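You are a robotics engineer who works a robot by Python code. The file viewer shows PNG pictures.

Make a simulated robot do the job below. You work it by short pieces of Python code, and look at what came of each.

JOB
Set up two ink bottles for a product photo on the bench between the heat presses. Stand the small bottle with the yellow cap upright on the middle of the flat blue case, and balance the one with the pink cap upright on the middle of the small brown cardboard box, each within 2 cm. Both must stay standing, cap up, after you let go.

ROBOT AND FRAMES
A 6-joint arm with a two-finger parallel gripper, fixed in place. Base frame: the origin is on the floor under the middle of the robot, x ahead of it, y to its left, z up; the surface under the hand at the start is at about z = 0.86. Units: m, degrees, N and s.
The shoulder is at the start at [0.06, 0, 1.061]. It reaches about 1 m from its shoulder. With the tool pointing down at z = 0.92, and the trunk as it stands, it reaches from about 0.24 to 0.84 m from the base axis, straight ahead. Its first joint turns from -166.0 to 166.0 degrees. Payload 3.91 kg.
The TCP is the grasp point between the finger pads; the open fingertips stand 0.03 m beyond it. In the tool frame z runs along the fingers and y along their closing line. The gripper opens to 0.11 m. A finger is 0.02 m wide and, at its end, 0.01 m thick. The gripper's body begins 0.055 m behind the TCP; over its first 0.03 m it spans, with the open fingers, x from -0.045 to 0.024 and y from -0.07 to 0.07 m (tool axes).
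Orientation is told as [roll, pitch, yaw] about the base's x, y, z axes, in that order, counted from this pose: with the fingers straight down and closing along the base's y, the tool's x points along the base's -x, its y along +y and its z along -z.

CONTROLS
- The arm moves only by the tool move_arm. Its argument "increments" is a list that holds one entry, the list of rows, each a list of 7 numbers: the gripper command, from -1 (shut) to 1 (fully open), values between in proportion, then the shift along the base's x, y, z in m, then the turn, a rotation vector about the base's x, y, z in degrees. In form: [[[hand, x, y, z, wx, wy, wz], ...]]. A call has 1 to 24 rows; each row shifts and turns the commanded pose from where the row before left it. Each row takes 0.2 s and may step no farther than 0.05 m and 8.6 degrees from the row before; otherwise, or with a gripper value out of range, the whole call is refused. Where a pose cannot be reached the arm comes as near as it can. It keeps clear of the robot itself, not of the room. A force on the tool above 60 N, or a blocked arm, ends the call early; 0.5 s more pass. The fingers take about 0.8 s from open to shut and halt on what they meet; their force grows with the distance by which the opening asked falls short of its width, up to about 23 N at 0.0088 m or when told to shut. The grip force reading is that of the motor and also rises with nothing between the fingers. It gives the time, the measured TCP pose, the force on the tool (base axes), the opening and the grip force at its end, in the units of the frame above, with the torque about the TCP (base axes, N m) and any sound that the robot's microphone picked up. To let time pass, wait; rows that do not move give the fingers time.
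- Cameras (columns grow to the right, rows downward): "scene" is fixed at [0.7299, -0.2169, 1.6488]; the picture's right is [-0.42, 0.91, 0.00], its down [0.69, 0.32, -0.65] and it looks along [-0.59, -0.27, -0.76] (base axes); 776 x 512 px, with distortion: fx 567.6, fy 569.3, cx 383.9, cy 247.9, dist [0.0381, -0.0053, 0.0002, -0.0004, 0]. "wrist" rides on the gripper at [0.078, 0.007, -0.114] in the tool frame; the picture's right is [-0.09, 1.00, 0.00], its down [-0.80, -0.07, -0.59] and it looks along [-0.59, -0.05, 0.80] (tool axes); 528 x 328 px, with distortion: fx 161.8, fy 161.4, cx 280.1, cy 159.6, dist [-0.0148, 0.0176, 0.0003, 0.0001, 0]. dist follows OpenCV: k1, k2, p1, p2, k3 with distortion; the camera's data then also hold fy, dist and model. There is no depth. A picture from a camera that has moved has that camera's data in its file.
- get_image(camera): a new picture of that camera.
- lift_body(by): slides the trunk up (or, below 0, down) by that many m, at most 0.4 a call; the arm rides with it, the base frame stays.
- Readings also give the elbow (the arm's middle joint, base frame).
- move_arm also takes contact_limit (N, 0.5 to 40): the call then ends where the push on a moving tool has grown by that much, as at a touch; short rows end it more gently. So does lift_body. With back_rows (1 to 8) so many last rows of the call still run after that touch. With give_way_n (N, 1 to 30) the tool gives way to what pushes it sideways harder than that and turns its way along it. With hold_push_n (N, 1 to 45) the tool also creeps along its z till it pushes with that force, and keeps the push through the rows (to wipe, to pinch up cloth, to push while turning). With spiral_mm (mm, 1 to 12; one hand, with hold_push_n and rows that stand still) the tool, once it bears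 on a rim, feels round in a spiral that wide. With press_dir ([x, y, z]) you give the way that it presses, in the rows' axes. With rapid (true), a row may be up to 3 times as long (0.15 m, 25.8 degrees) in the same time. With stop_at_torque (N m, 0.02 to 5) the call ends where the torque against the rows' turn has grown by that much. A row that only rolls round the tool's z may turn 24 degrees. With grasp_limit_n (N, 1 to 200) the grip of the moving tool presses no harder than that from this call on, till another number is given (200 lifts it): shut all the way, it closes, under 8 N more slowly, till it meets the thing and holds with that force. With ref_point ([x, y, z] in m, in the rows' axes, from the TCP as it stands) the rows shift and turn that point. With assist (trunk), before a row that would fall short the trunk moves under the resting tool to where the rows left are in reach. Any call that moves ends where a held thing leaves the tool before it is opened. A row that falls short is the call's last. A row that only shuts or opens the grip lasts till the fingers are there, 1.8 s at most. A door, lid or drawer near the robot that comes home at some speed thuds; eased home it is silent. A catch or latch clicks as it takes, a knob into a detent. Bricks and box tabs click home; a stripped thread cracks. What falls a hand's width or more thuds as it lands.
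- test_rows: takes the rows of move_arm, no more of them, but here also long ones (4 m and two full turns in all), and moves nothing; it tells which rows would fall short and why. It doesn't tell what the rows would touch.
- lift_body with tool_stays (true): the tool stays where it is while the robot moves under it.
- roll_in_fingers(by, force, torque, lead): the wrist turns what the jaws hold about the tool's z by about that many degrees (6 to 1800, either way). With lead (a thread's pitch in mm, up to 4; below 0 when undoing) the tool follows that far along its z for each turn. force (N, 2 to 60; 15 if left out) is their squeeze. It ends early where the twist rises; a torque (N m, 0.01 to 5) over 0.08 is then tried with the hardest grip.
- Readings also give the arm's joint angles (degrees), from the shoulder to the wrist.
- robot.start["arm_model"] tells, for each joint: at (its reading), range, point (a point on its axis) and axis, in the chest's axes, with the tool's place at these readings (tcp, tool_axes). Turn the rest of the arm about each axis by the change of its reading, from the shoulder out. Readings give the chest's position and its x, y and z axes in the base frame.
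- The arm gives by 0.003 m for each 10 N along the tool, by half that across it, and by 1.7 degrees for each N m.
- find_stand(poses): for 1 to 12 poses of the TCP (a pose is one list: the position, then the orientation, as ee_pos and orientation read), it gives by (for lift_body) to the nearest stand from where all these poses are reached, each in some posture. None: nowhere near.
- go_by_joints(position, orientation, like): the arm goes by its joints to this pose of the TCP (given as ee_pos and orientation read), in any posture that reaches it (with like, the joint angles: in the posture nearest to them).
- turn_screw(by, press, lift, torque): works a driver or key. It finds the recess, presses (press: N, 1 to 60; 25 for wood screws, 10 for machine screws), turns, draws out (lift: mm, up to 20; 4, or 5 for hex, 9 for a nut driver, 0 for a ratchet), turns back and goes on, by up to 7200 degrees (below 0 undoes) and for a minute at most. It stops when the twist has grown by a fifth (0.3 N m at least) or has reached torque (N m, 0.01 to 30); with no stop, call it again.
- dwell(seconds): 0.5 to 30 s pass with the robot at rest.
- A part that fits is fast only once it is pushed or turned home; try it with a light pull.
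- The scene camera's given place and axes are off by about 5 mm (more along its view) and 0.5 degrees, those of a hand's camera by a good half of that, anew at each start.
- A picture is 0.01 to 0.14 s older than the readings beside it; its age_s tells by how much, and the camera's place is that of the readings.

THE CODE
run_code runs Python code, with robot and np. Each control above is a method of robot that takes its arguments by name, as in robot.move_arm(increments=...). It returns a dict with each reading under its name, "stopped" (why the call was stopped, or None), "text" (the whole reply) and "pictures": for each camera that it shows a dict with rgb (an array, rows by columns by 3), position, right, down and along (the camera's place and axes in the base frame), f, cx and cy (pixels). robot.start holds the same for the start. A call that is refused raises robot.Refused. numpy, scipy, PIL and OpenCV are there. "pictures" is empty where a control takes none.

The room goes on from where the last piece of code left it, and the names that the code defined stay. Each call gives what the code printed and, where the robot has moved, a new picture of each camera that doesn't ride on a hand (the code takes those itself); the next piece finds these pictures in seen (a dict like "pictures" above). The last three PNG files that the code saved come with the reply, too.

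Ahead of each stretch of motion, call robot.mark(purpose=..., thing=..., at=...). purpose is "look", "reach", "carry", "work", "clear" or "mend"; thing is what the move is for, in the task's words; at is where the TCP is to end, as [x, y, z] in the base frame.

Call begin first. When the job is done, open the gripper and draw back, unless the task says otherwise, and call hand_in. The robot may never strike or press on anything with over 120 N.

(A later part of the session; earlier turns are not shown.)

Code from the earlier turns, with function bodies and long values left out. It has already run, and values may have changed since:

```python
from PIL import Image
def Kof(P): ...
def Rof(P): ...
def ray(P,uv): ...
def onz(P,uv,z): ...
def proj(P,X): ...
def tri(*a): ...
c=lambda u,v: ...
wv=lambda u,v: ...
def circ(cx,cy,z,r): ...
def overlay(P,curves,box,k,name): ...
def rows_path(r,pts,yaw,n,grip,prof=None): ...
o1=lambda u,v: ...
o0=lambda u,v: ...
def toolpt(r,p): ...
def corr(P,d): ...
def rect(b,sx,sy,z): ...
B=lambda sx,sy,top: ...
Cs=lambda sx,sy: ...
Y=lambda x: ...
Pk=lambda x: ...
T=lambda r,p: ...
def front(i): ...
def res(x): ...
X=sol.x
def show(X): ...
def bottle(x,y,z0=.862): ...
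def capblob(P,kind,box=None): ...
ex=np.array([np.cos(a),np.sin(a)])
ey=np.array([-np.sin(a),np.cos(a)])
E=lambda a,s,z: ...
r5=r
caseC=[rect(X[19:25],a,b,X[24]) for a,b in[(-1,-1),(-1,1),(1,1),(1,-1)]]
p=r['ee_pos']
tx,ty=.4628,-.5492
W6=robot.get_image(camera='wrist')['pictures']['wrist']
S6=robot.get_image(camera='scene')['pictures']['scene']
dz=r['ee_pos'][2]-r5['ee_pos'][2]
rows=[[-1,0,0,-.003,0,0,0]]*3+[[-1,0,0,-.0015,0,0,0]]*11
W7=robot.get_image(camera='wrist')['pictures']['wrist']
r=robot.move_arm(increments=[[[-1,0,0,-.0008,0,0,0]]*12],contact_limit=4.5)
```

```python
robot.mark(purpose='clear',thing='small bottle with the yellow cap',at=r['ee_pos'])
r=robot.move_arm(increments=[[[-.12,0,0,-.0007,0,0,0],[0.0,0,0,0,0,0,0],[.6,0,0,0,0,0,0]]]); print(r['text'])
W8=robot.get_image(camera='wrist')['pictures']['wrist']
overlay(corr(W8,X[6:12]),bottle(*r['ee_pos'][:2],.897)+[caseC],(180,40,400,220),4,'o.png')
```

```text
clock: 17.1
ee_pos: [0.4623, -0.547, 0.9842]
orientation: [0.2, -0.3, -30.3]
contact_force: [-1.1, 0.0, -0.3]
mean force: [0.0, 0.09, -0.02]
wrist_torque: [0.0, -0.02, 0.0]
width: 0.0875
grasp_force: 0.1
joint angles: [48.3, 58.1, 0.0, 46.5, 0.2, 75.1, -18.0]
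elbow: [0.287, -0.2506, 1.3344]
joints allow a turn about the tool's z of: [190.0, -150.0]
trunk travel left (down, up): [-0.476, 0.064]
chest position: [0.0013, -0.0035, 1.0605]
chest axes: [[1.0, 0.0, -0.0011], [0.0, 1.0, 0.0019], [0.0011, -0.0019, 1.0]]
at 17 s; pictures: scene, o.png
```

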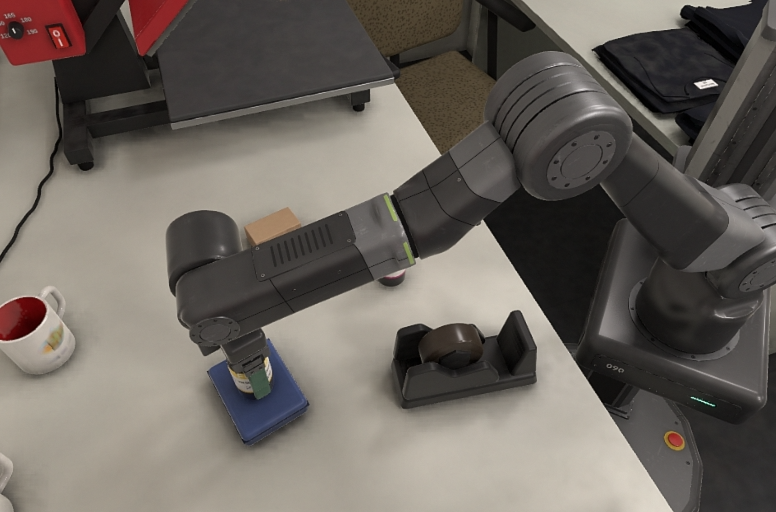

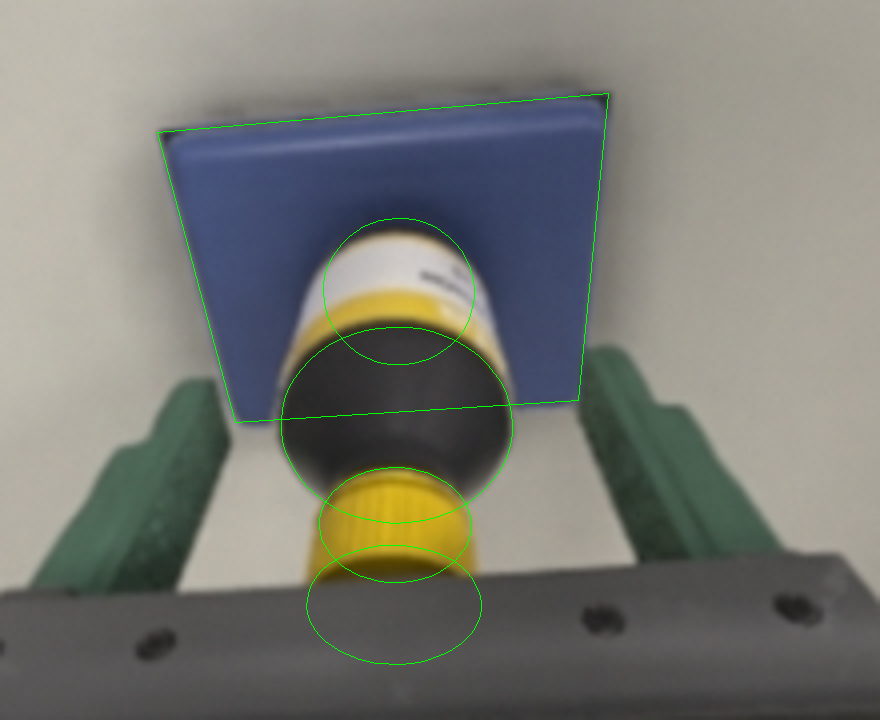

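```python
p=np.array(r['ee_pos']); px,py=map(float,X[27:29])
robot.mark(purpose='reach',thing='bottle with the pink cap',at=[px,py,.95])
rows=rows_path(r,[E(-.005,0,1.075),E(-.08,0,1.10),[px,py,1.11],[px,py,1.04]],-30,15,.6)
r=robot.move_arm(increments=[rows]); print(r['text'])
W9=robot.get_image(camera='wrist')['pictures']['wrist']; r9=r
S9=robot.get_image(camera='scene')['pictures']['scene']
boxC=[rect(X[13:19],a,b,X[18]) for a,b in[(-1,-1),(-1,1),(1,1),(1,-1)]]
overlay(corr(W9,X[6:12]),bottle(px,py)+[boxC],(110,40,370,200),6,'o.png')
overlay(corr(S9,X[:6]),bottle(*X[19:21],.897)+[caseC],(190,290,340,450),6,'o2.png')
```

```text
clock: 21.0
ee_pos: [0.174, -0.4673, 1.041]
orientation: [-0.1, -0.2, -29.7]
contact_force: [0.3, -0.7, 0.1]
wrist_torque: [0.0, -0.02, -0.03]
width: 0.0875
grasp_force: 0.0
joint angles: [68.4, 30.8, 0.0, 86.5, 0.0, 62.4, -38.6]
elbow: [0.1233, -0.1653, 1.4543]
joints allow a turn about the tool's z of: [210.0, -130.0]
trunk travel left (down, up): [-0.476, 0.064]
chest position: [0.0009, -0.0021, 1.0602]
chest axes: [[1.0, 0.0, 0.0], [0.0, 1.0, 0.0015], [0.0, -0.0015, 1.0]]
at 21 s; pictures: scene, o.png, o2.png
```

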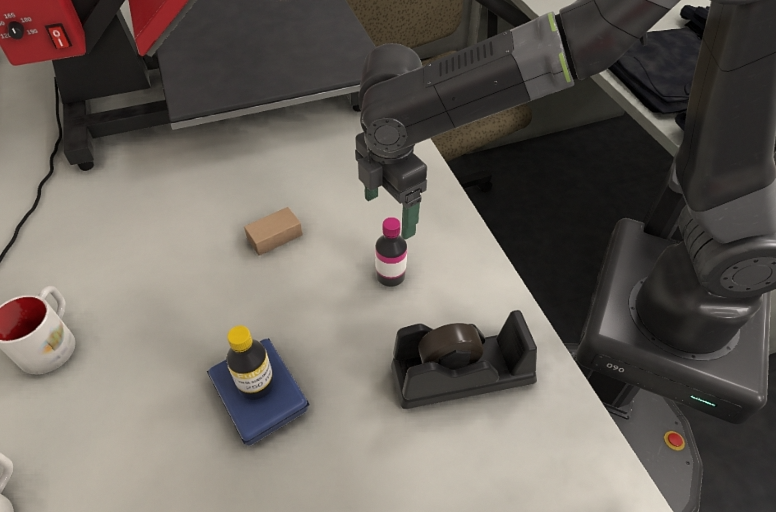

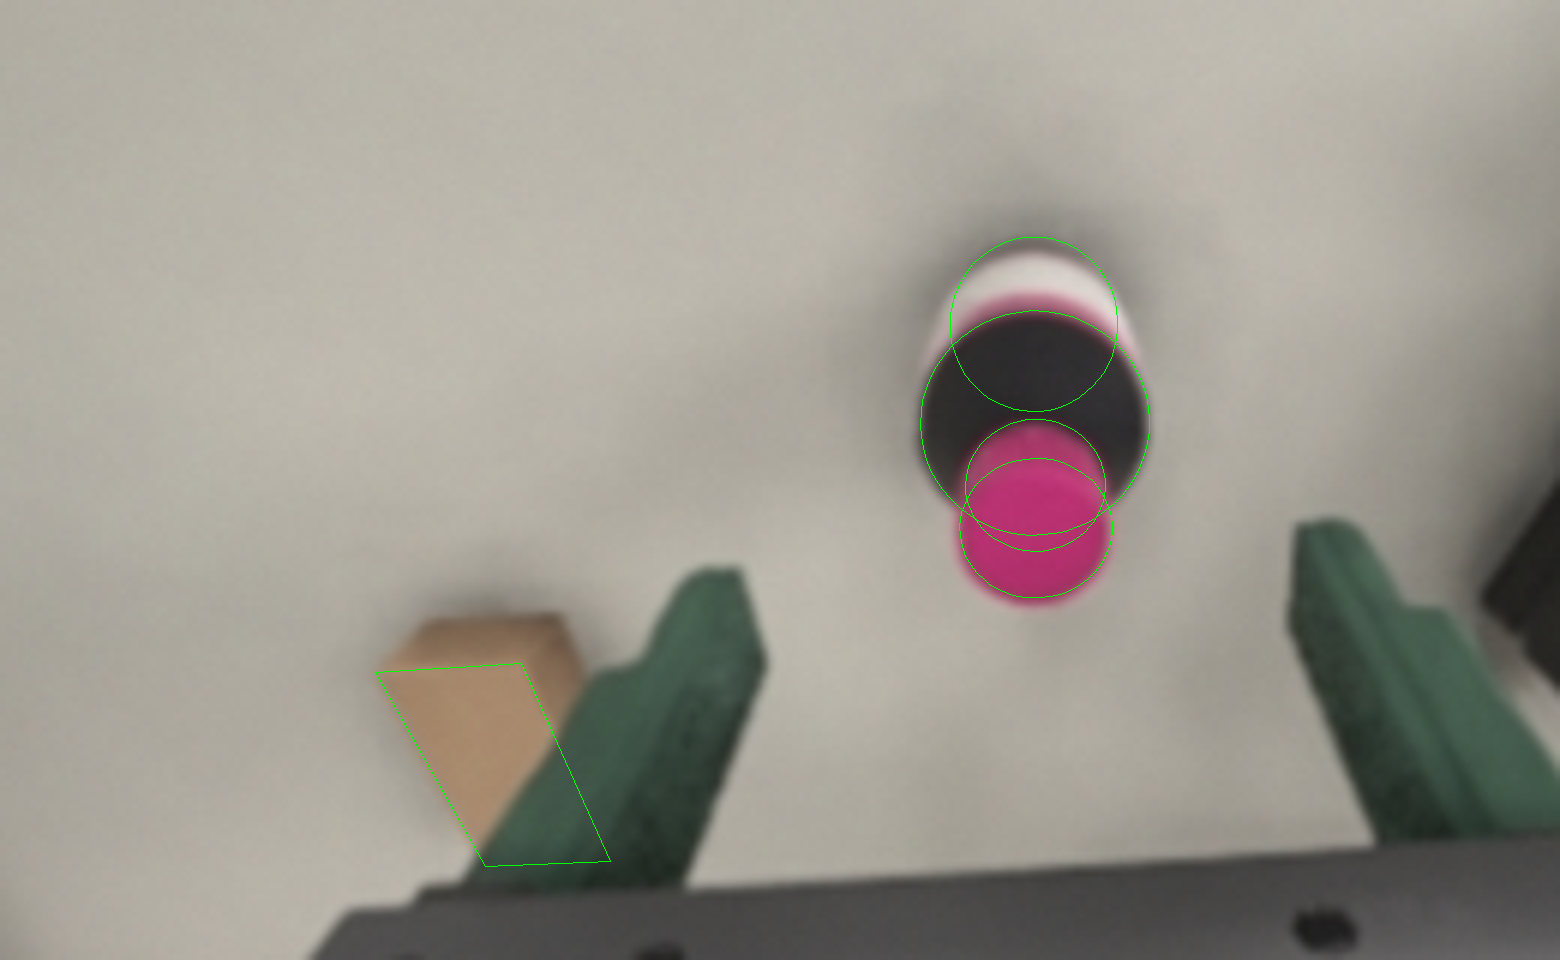

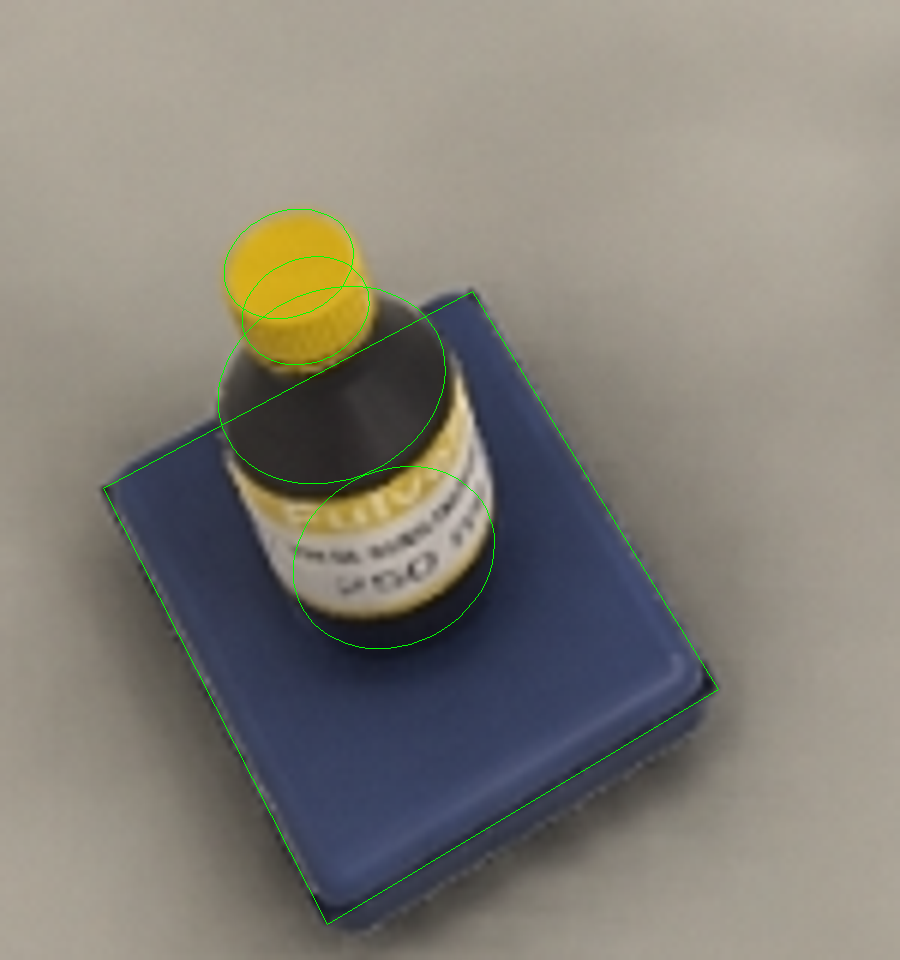

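```python
px,py=.1753,-.4655
robot.mark(purpose='reach',thing='bottle with the pink cap',at=[px,py,.95])
r=robot.move_arm(increments=[rows_path(r,[[px,py,1.0],[px,py,.950]],-30,7,np.linspace(.6,.4,7))]); print(r['text'])
W10=robot.get_image(camera='wrist')['pictures']['wrist']
bl=capblob(W10,'p'); print(bl)
if r['stopped'] is None and any(abs(ce[0]-279)<5 and 160<ce[1]<178 for st,ce in bl):
    r=robot.move_arm(increments=[[[-1,0,0,0,0,0,0]]]); print(r['text'])
    W10=robot.get_image(camera='wrist')['pictures']['wrist']
r10=r
overlay(corr(W10,X[6:12]),bottle(*r['ee_pos'][:2])+[boxC],(90,60,370,220),5,'o.png')
```

```text
clock: 22.7
ee_pos: [0.1758, -0.4649, 0.9495]
orientation: [0.3, 0.1, -30.4]
contact_force: [0.3, -0.3, -0.2]
wrist_torque: [0.0, 0.0, 0.03]
width: 0.0784
grasp_force: 0.0
joint angles: [68.1, 38.9, 0.0, 91.4, 0.1, 49.7, -37.9]
elbow: [0.1447, -0.2151, 1.426]
joints allow a turn about the tool's z of: [210.0, -130.0]
trunk travel left (down, up): [-0.476, 0.064]
chest position: [0.001, -0.0024, 1.0602]
chest axes: [[1.0, 0.0, -0.0001], [0.0, 1.0, 0.0018], [0.0001, -0.0018, 1.0]]
[([260, 160, 37, 24, 642], [278.1, 171.4])]
clock: 24.0
ee_pos: [0.1759, -0.4644, 0.9493]
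orientation: [0.4, 0.1, -30.4]
contact_force: [0.1, -0.7, 0.0]
mean force: [0.0, 0.0, -0.18]
wrist_torque: [-0.04, 0.02, -0.02]
width: 0.0503
grasp_force: 22.7
joint angles: [68.1, 38.9, 0.0, 91.4, 0.2, 49.8, -37.9]
elbow: [0.1447, -0.2151, 1.426]
joints allow a turn about the tool's z of: [210.0, -130.0]
trunk travel left (down, up): [-0.476, 0.064]
chest position: [0.0009, -0.0024, 1.0602]
chest axes: [[1.0, 0.0, 0.0], [0.0, 1.0, 0.0018], [0.0, -0.0018, 1.0]]
at 24 s; pictures: scene, o.png
```

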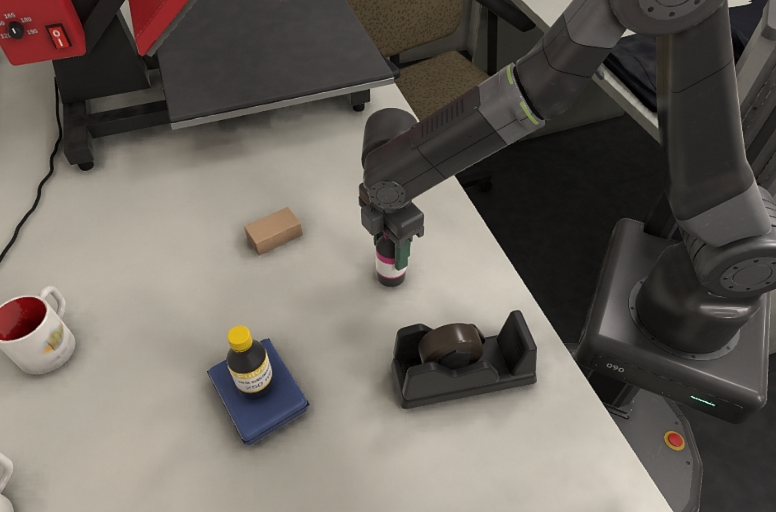

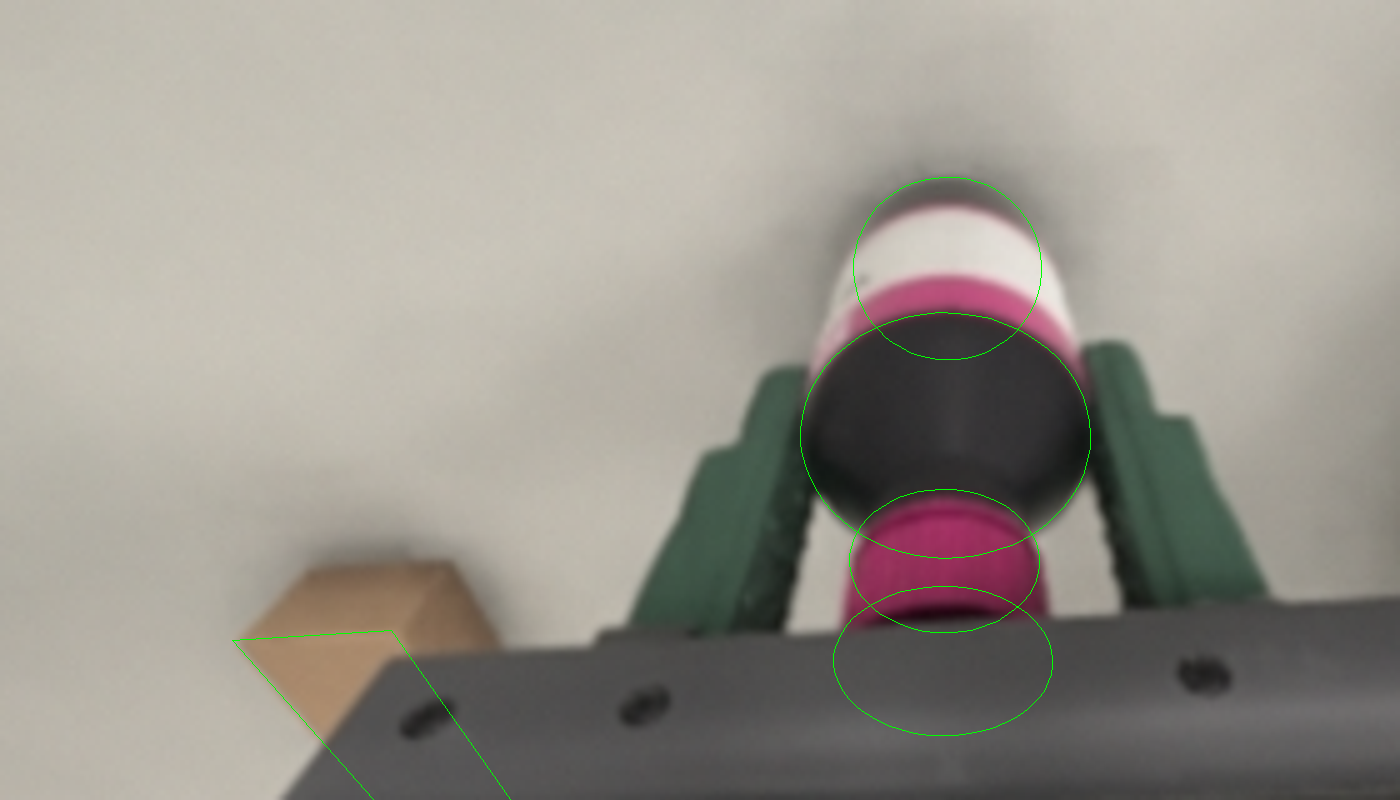

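```python
p=np.array(r['ee_pos']); bx,by=map(float,X[13:15]-.0015*ex)
robot.mark(purpose='carry',thing='bottle with the pink cap',at=[bx,by,.982])
rows=rows_path(r,[[p[0],p[1],1.04],[bx,by+.01,1.06],[bx,by,.995]],None,15,-1)
r=robot.move_arm(increments=[rows]); print(r['text'])
W11=robot.get_image(camera='wrist')['pictures']['wrist']; r11=r
S11=robot.get_image(camera='scene')['pictures']['scene']
dz=r['ee_pos'][2]-r10['ee_pos'][2]
overlay(corr(W11,X[6:12]),bottle(*r['ee_pos'][:2],.862+dz)+[boxC],(200,50,360,200),7,'o.png')
overlay(corr(S11,X[:6]),bottle(*r['ee_pos'][:2],.862+dz)+[boxC],(220,160,330,270),9,'o2.png')
```

```text
clock: 27.4
ee_pos: [0.183, -0.6982, 0.9931]
orientation: [0.4, 0.1, -30.3]
contact_force: [-0.1, 0.4, -3.6]
wrist_torque: [0.04, 0.01, -0.03]
width: 0.0503
grasp_force: 23.6
joint angles: [74.8, 62.0, 0.0, 37.0, 0.1, 81.2, -44.5]
elbow: [0.1548, -0.3425, 1.3049]
joints allow a turn about the tool's z of: [210.0, -120.0]
trunk travel left (down, up): [-0.476, 0.064]
chest position: [-0.0004, -0.0034, 1.0613]
chest axes: [[1.0, 0.0, -0.0001], [0.0, 1.0, 0.0028], [0.0001, -0.0028, 1.0]]
at 27 s; pictures: scene, o.png, o2.png
```

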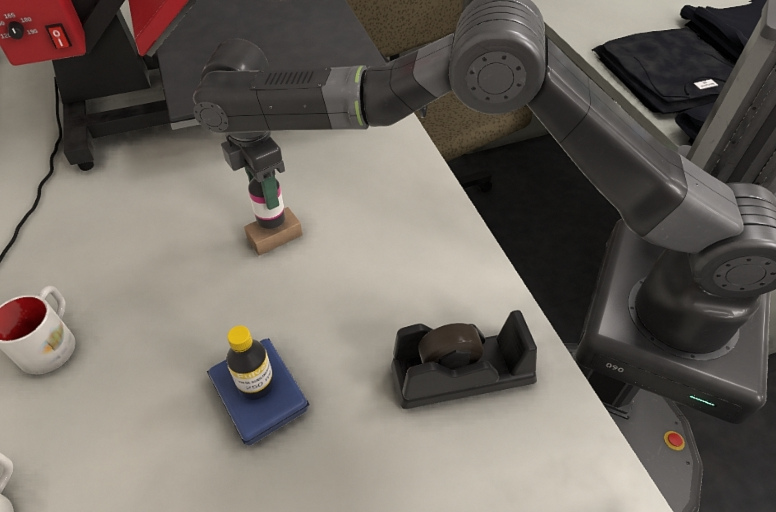

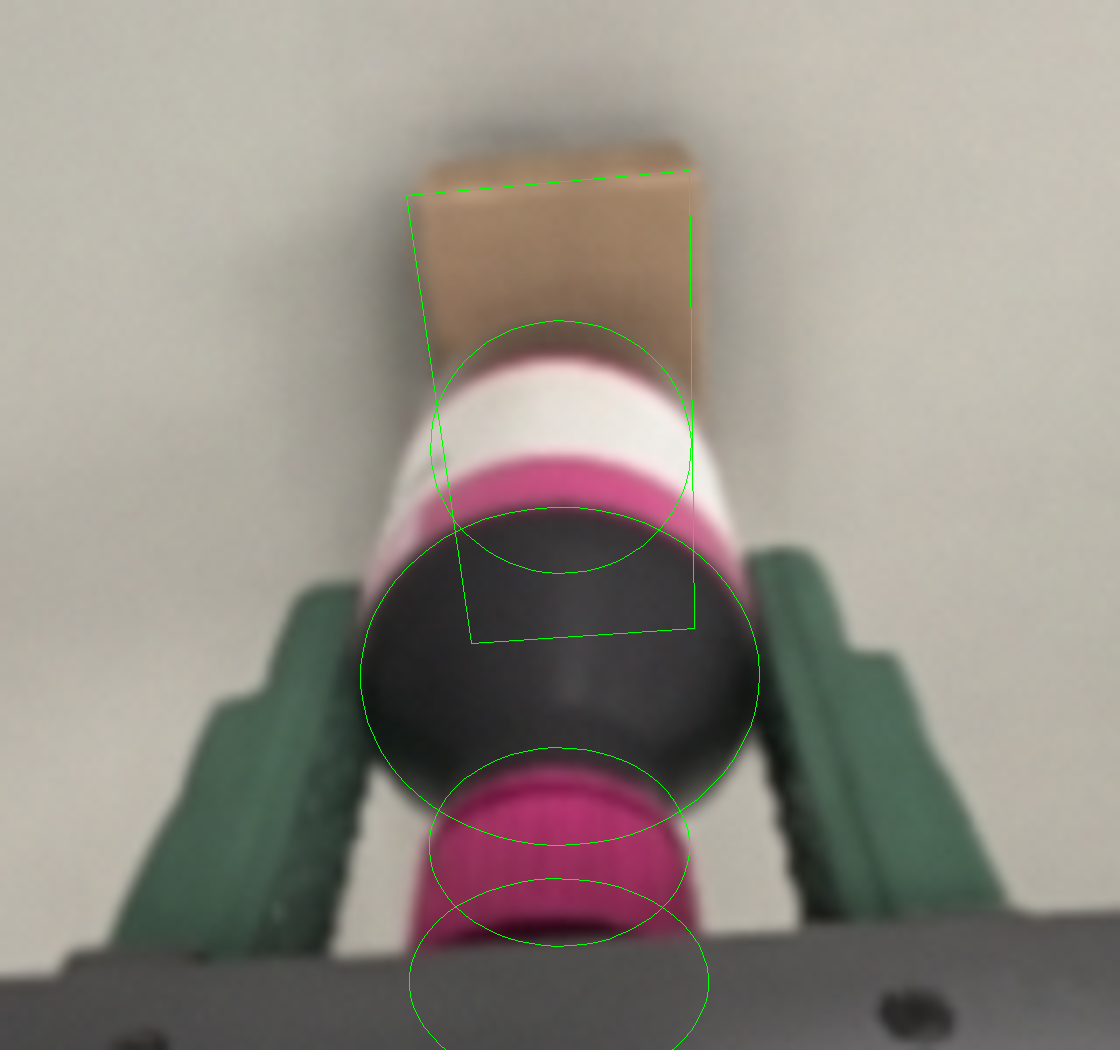

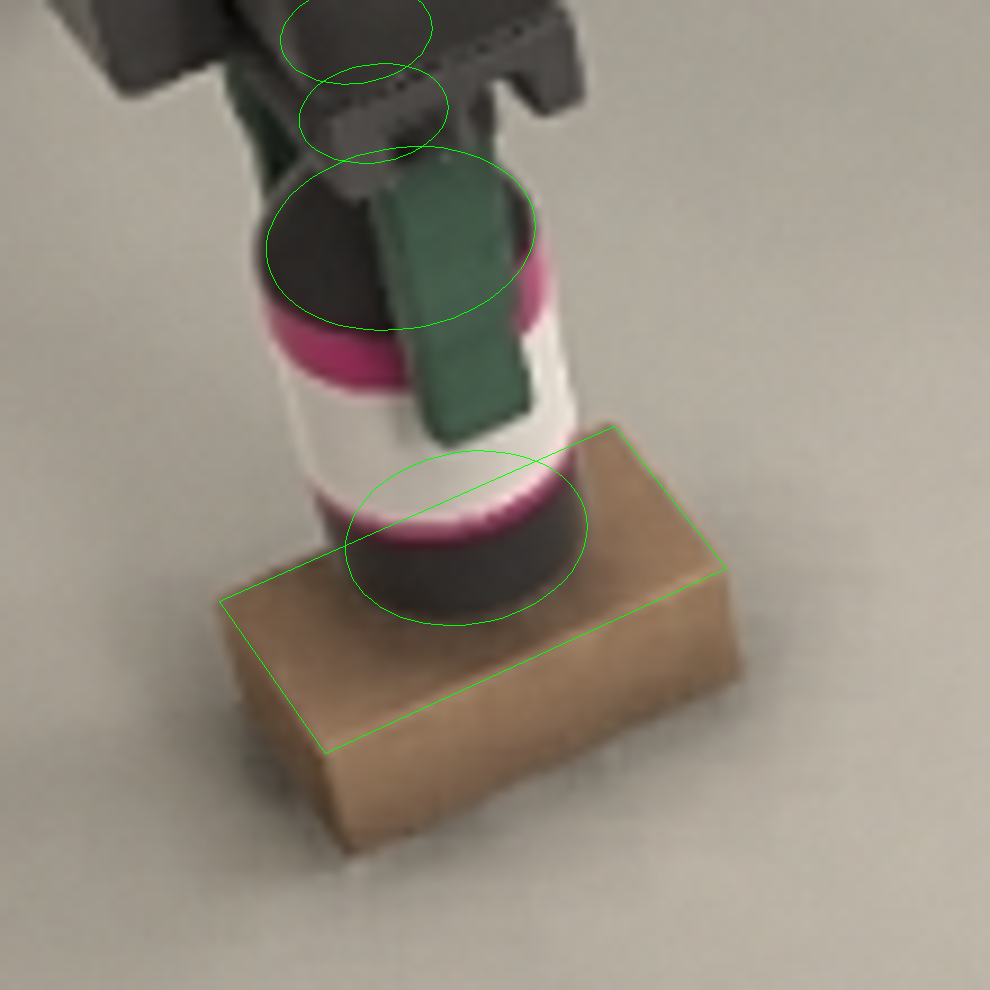

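```python
d=(.0025*ey-.001*ex)/2
robot.mark(purpose='carry',thing='bottle with the pink cap',at=[float(r['ee_pos'][0]+2*d[0]),float(r['ee_pos'][1]+2*d[1]),.982])
rows=[[-1,float(d[0]),float(d[1]),-.0025,0,0,0]]*2+[[-1,0,0,-.0012,0,0,0]]*13
r=robot.move_arm(increments=[rows],contact_limit=4); print(r['text'])
W12=robot.get_image(camera='wrist')['pictures']['wrist']
S12=robot.get_image(camera='scene')['pictures']['scene']
overlay(corr(W12,X[6:12]),[boxC],(200,50,360,200),6,'o.png')
overlay(corr(S12,X[:6]),bottle(*X[13:15],X[18])+[boxC],(220,160,330,270),8,'o2.png')
```

```text
clock: 29.9
ee_pos: [0.1831, -0.6952, 0.9846]
orientation: [0.4, 0.1, -30.3]
contact_force: [0.2, 0.2, -2.5]
wrist_torque: [0.02, 0.04, 0.04]
width: 0.0503
grasp_force: 22.9
joint angles: [74.7, 62.0, 0.0, 38.5, 0.2, 79.6, -44.5]
elbow: [0.1548, -0.3425, 1.3049]
joints allow a turn about the tool's z of: [210.0, -120.0]
trunk travel left (down, up): [-0.476, 0.064]
chest position: [-0.0004, -0.0033, 1.0612]
chest axes: [[1.0, 0.0, -0.0001], [0.0, 1.0, 0.0027], [0.0001, -0.0027, 1.0]]
stopped in row 10: the force on the tool changed by as much as was asked; the commanded pose now lies on the row's line, as far along as the tool got
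at 30 s; pictures: scene, o.png, o2.png
```

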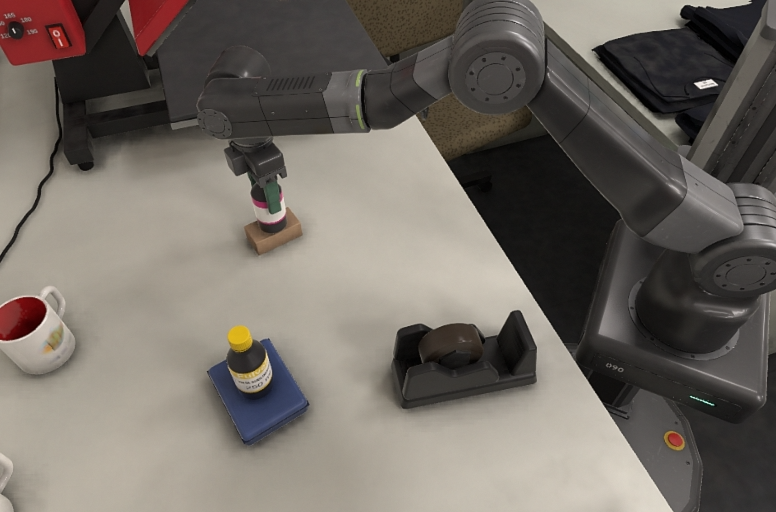

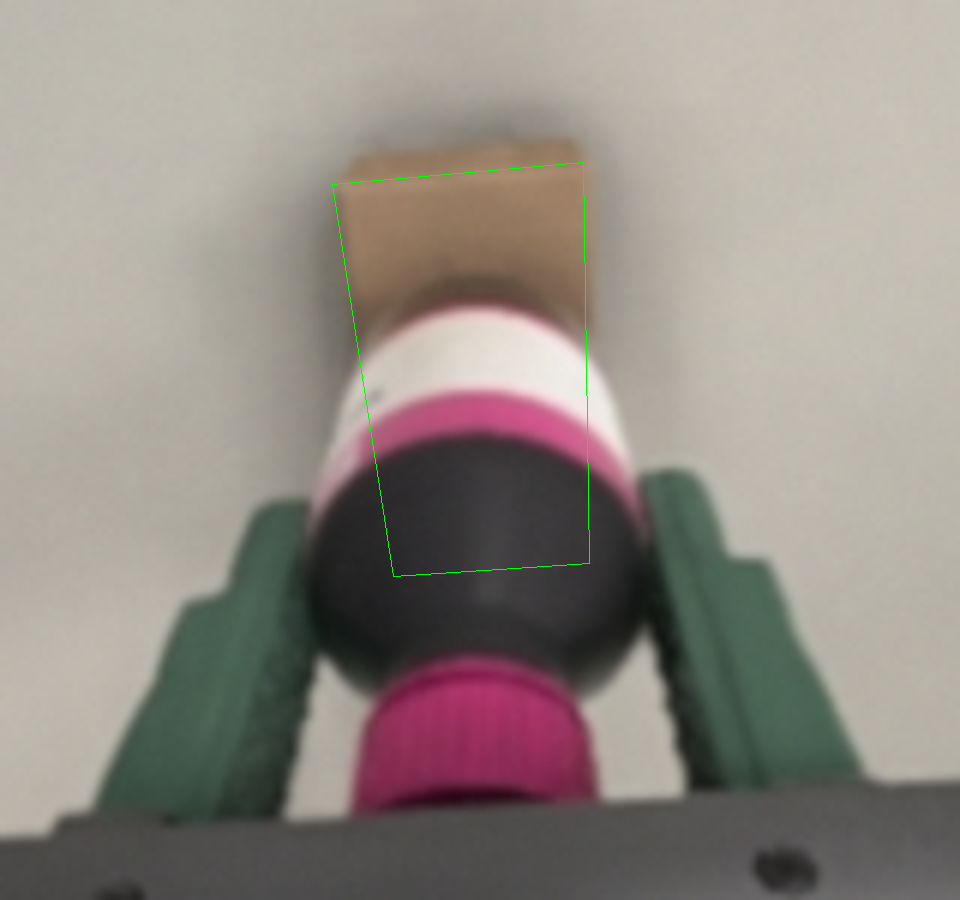

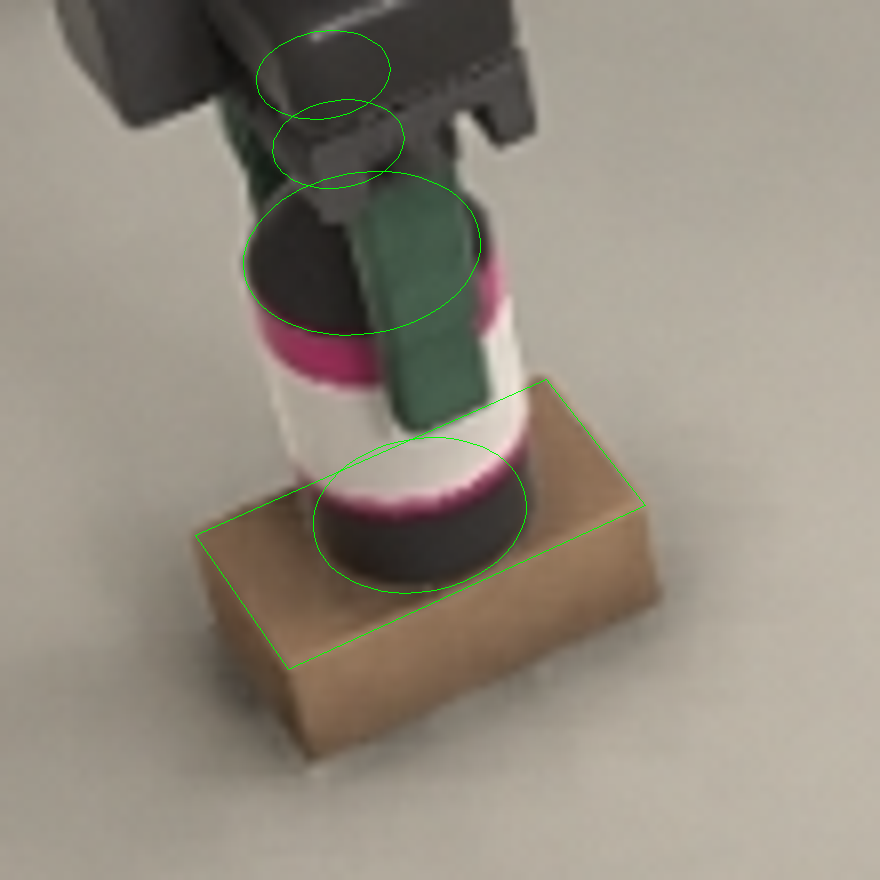

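```python
robot.mark(purpose='clear',thing='bottle with the pink cap',at=r['ee_pos'])
r=robot.move_arm(increments=[[[-.12,0,0,-.0007,0,0,0],[0.0,0,0,0,0,0,0],[1,0,0,0,0,0,0]]]); print(r['text'])
W13=robot.get_image(camera='wrist')['pictures']['wrist']
overlay(corr(W13,X[6:12]),[boxC],(180,50,380,200),5,'o.png')
p=np.array(r['ee_pos'])
rows=rows_path(r,[E(-.002,0,1.06),E(-.03,0,1.10),E(-.13,.07,1.14)],-30,11,1)
print(robot.test_rows(increments=[rows])['text'])
```

```text
clock: 31.5
ee_pos: [0.1835, -0.6943, 0.9842]
orientation: [0.5, 0.4, -30.3]
contact_force: [0.1, 0.2, 0.4]
mean force: [-0.1, 0.09, -0.32]
wrist_torque: [-0.01, 0.01, 0.02]
width: 0.1102
grasp_force: 0.0
joint angles: [74.6, 62.2, 0.0, 38.3, 0.1, 79.9, -44.3]
elbow: [0.1541, -0.3459, 1.307]
joints allow a turn about the tool's z of: [210.0, -120.0]
trunk travel left (down, up): [-0.476, 0.064]
chest position: [-0.0004, -0.0031, 1.0613]
chest axes: [[1.0, 0.0, -0.0001], [0.0, 1.0, 0.0026], [0.0001, -0.0026, 1.0]]
every row is in reach
at 32 s; pictures: scene, o.png
```

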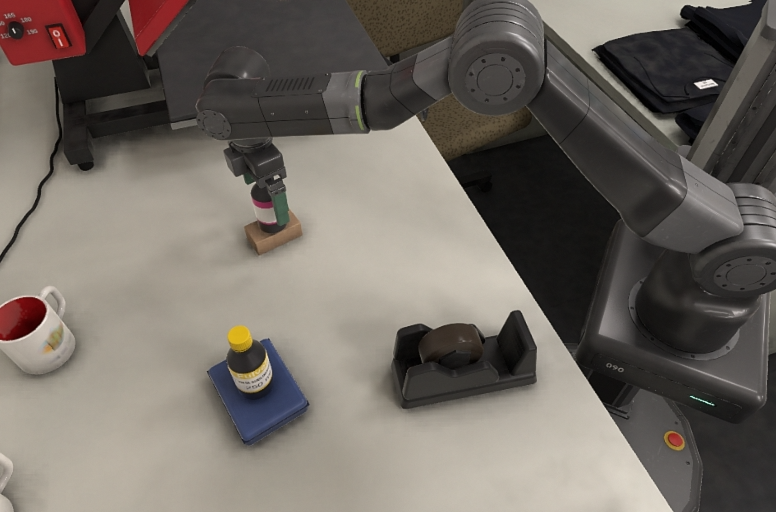

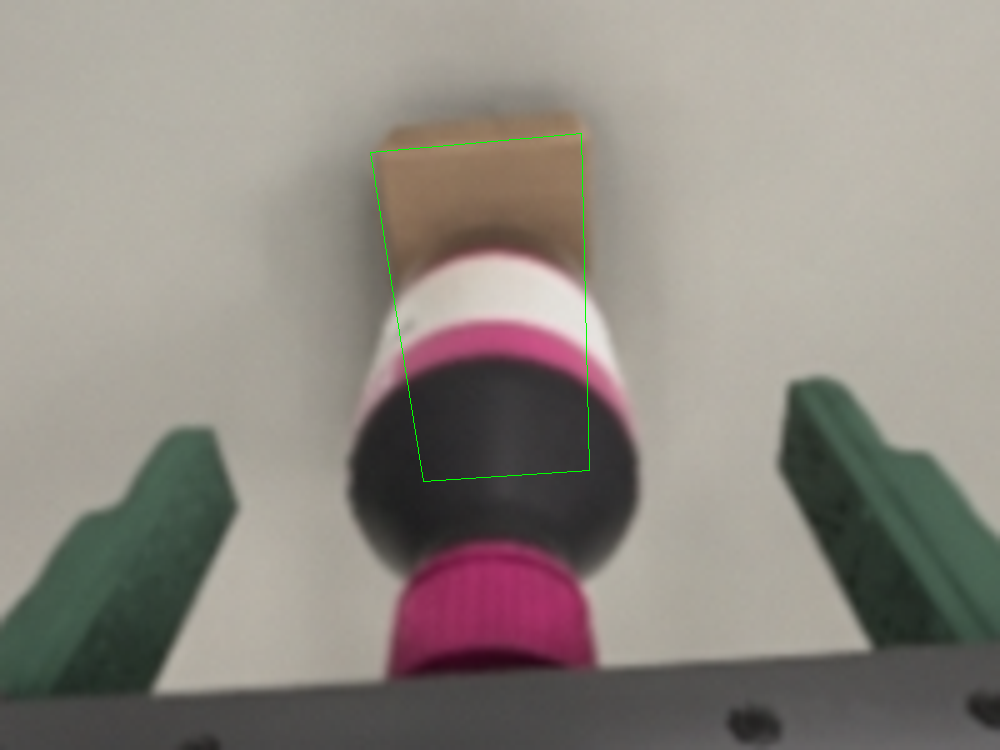

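```python
robot.mark(purpose='clear',thing='bottle with the pink cap',at=[float(v) for v in E(-.13,.07,1.14)])
r=robot.move_arm(increments=[rows]); print(r['text'])
Sf=robot.get_image(camera='scene')['pictures']['scene']; Wf=robot.get_image(camera='wrist')['pictures']['wrist']
SC=corr(Sf,X[:6])
for k,t in (('y',X[19:21]),('p',X[13:15])):
    st,ce=min(capblob(Sf,k),key=lambda b:b[1][1]); q=onz(SC,ce,1.031-.010)
    print(k,st,q,'off middle',np.linalg.norm(q[:2]-t))
Image.fromarray(Sf['rgb'][140:460,170:370]).resize((800,1280),Image.BICUBIC).save('f.png')
Image.fromarray(Wf['rgb']).resize((1056,656),Image.LANCZOS).save('wf.png')
```

```text
clock: 34.2
ee_pos: [0.1064, -0.5699, 1.1403]
orientation: [-0.3, -0.1, -29.8]
contact_force: [0.8, 0.2, -0.6]
wrist_torque: [0.02, -0.02, 0.04]
width: 0.1102
grasp_force: 0.1
joint angles: [78.7, 36.0, 0.0, 60.8, -0.2, 82.8, -48.9]
elbow: [0.1025, -0.2082, 1.4377]
joints allow a turn about the tool's z of: [220.0, -120.0]
trunk travel left (down, up): [-0.476, 0.064]
chest position: [-0.0007, -0.0017, 1.0608]
chest axes: [[1.0, 0.0, 0.0002], [0.0, 1.0, 0.0019], [-0.0002, -0.0019, 1.0]]
y [229, 327, 22, 24, 399] [ 0.463  -0.5482  1.021 ] off middle 0.0011237829925980006
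p [253, 163, 17, 19, 257] [ 0.1816 -0.6983  1.021 ] off middle 0.0028532249246504284
at 34 s; pictures: scene, f.png, wf.png
```

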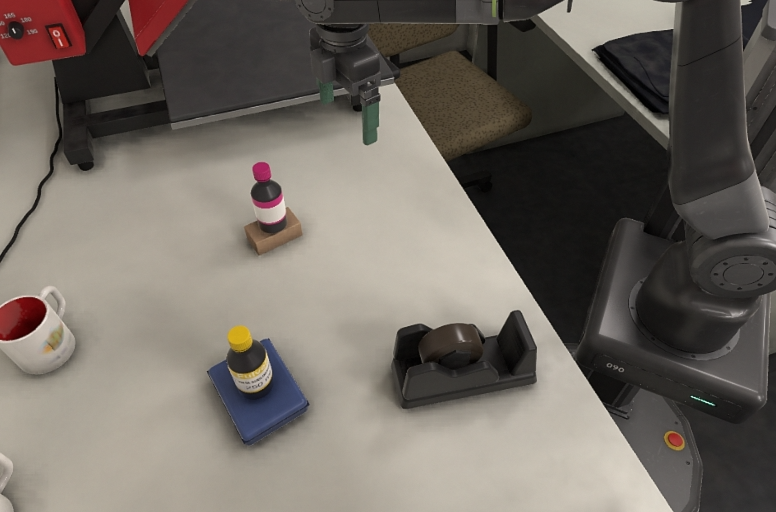

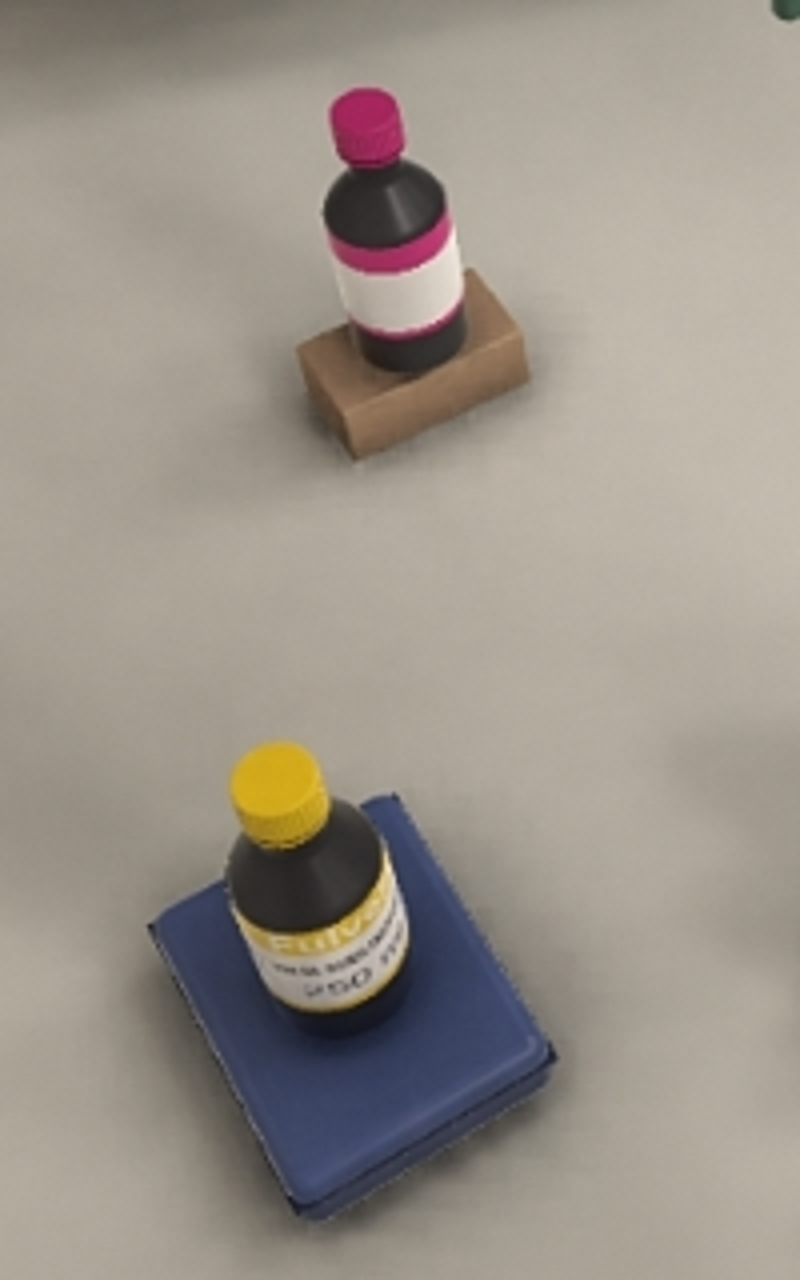

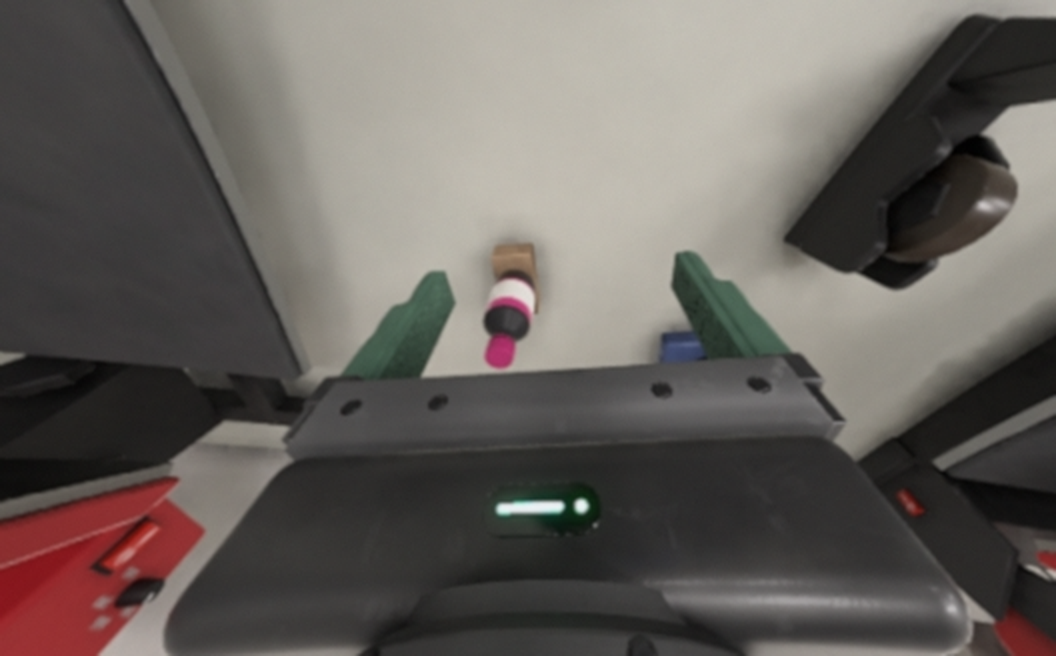

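Request:
hand_in()

```text
Handed in.
```

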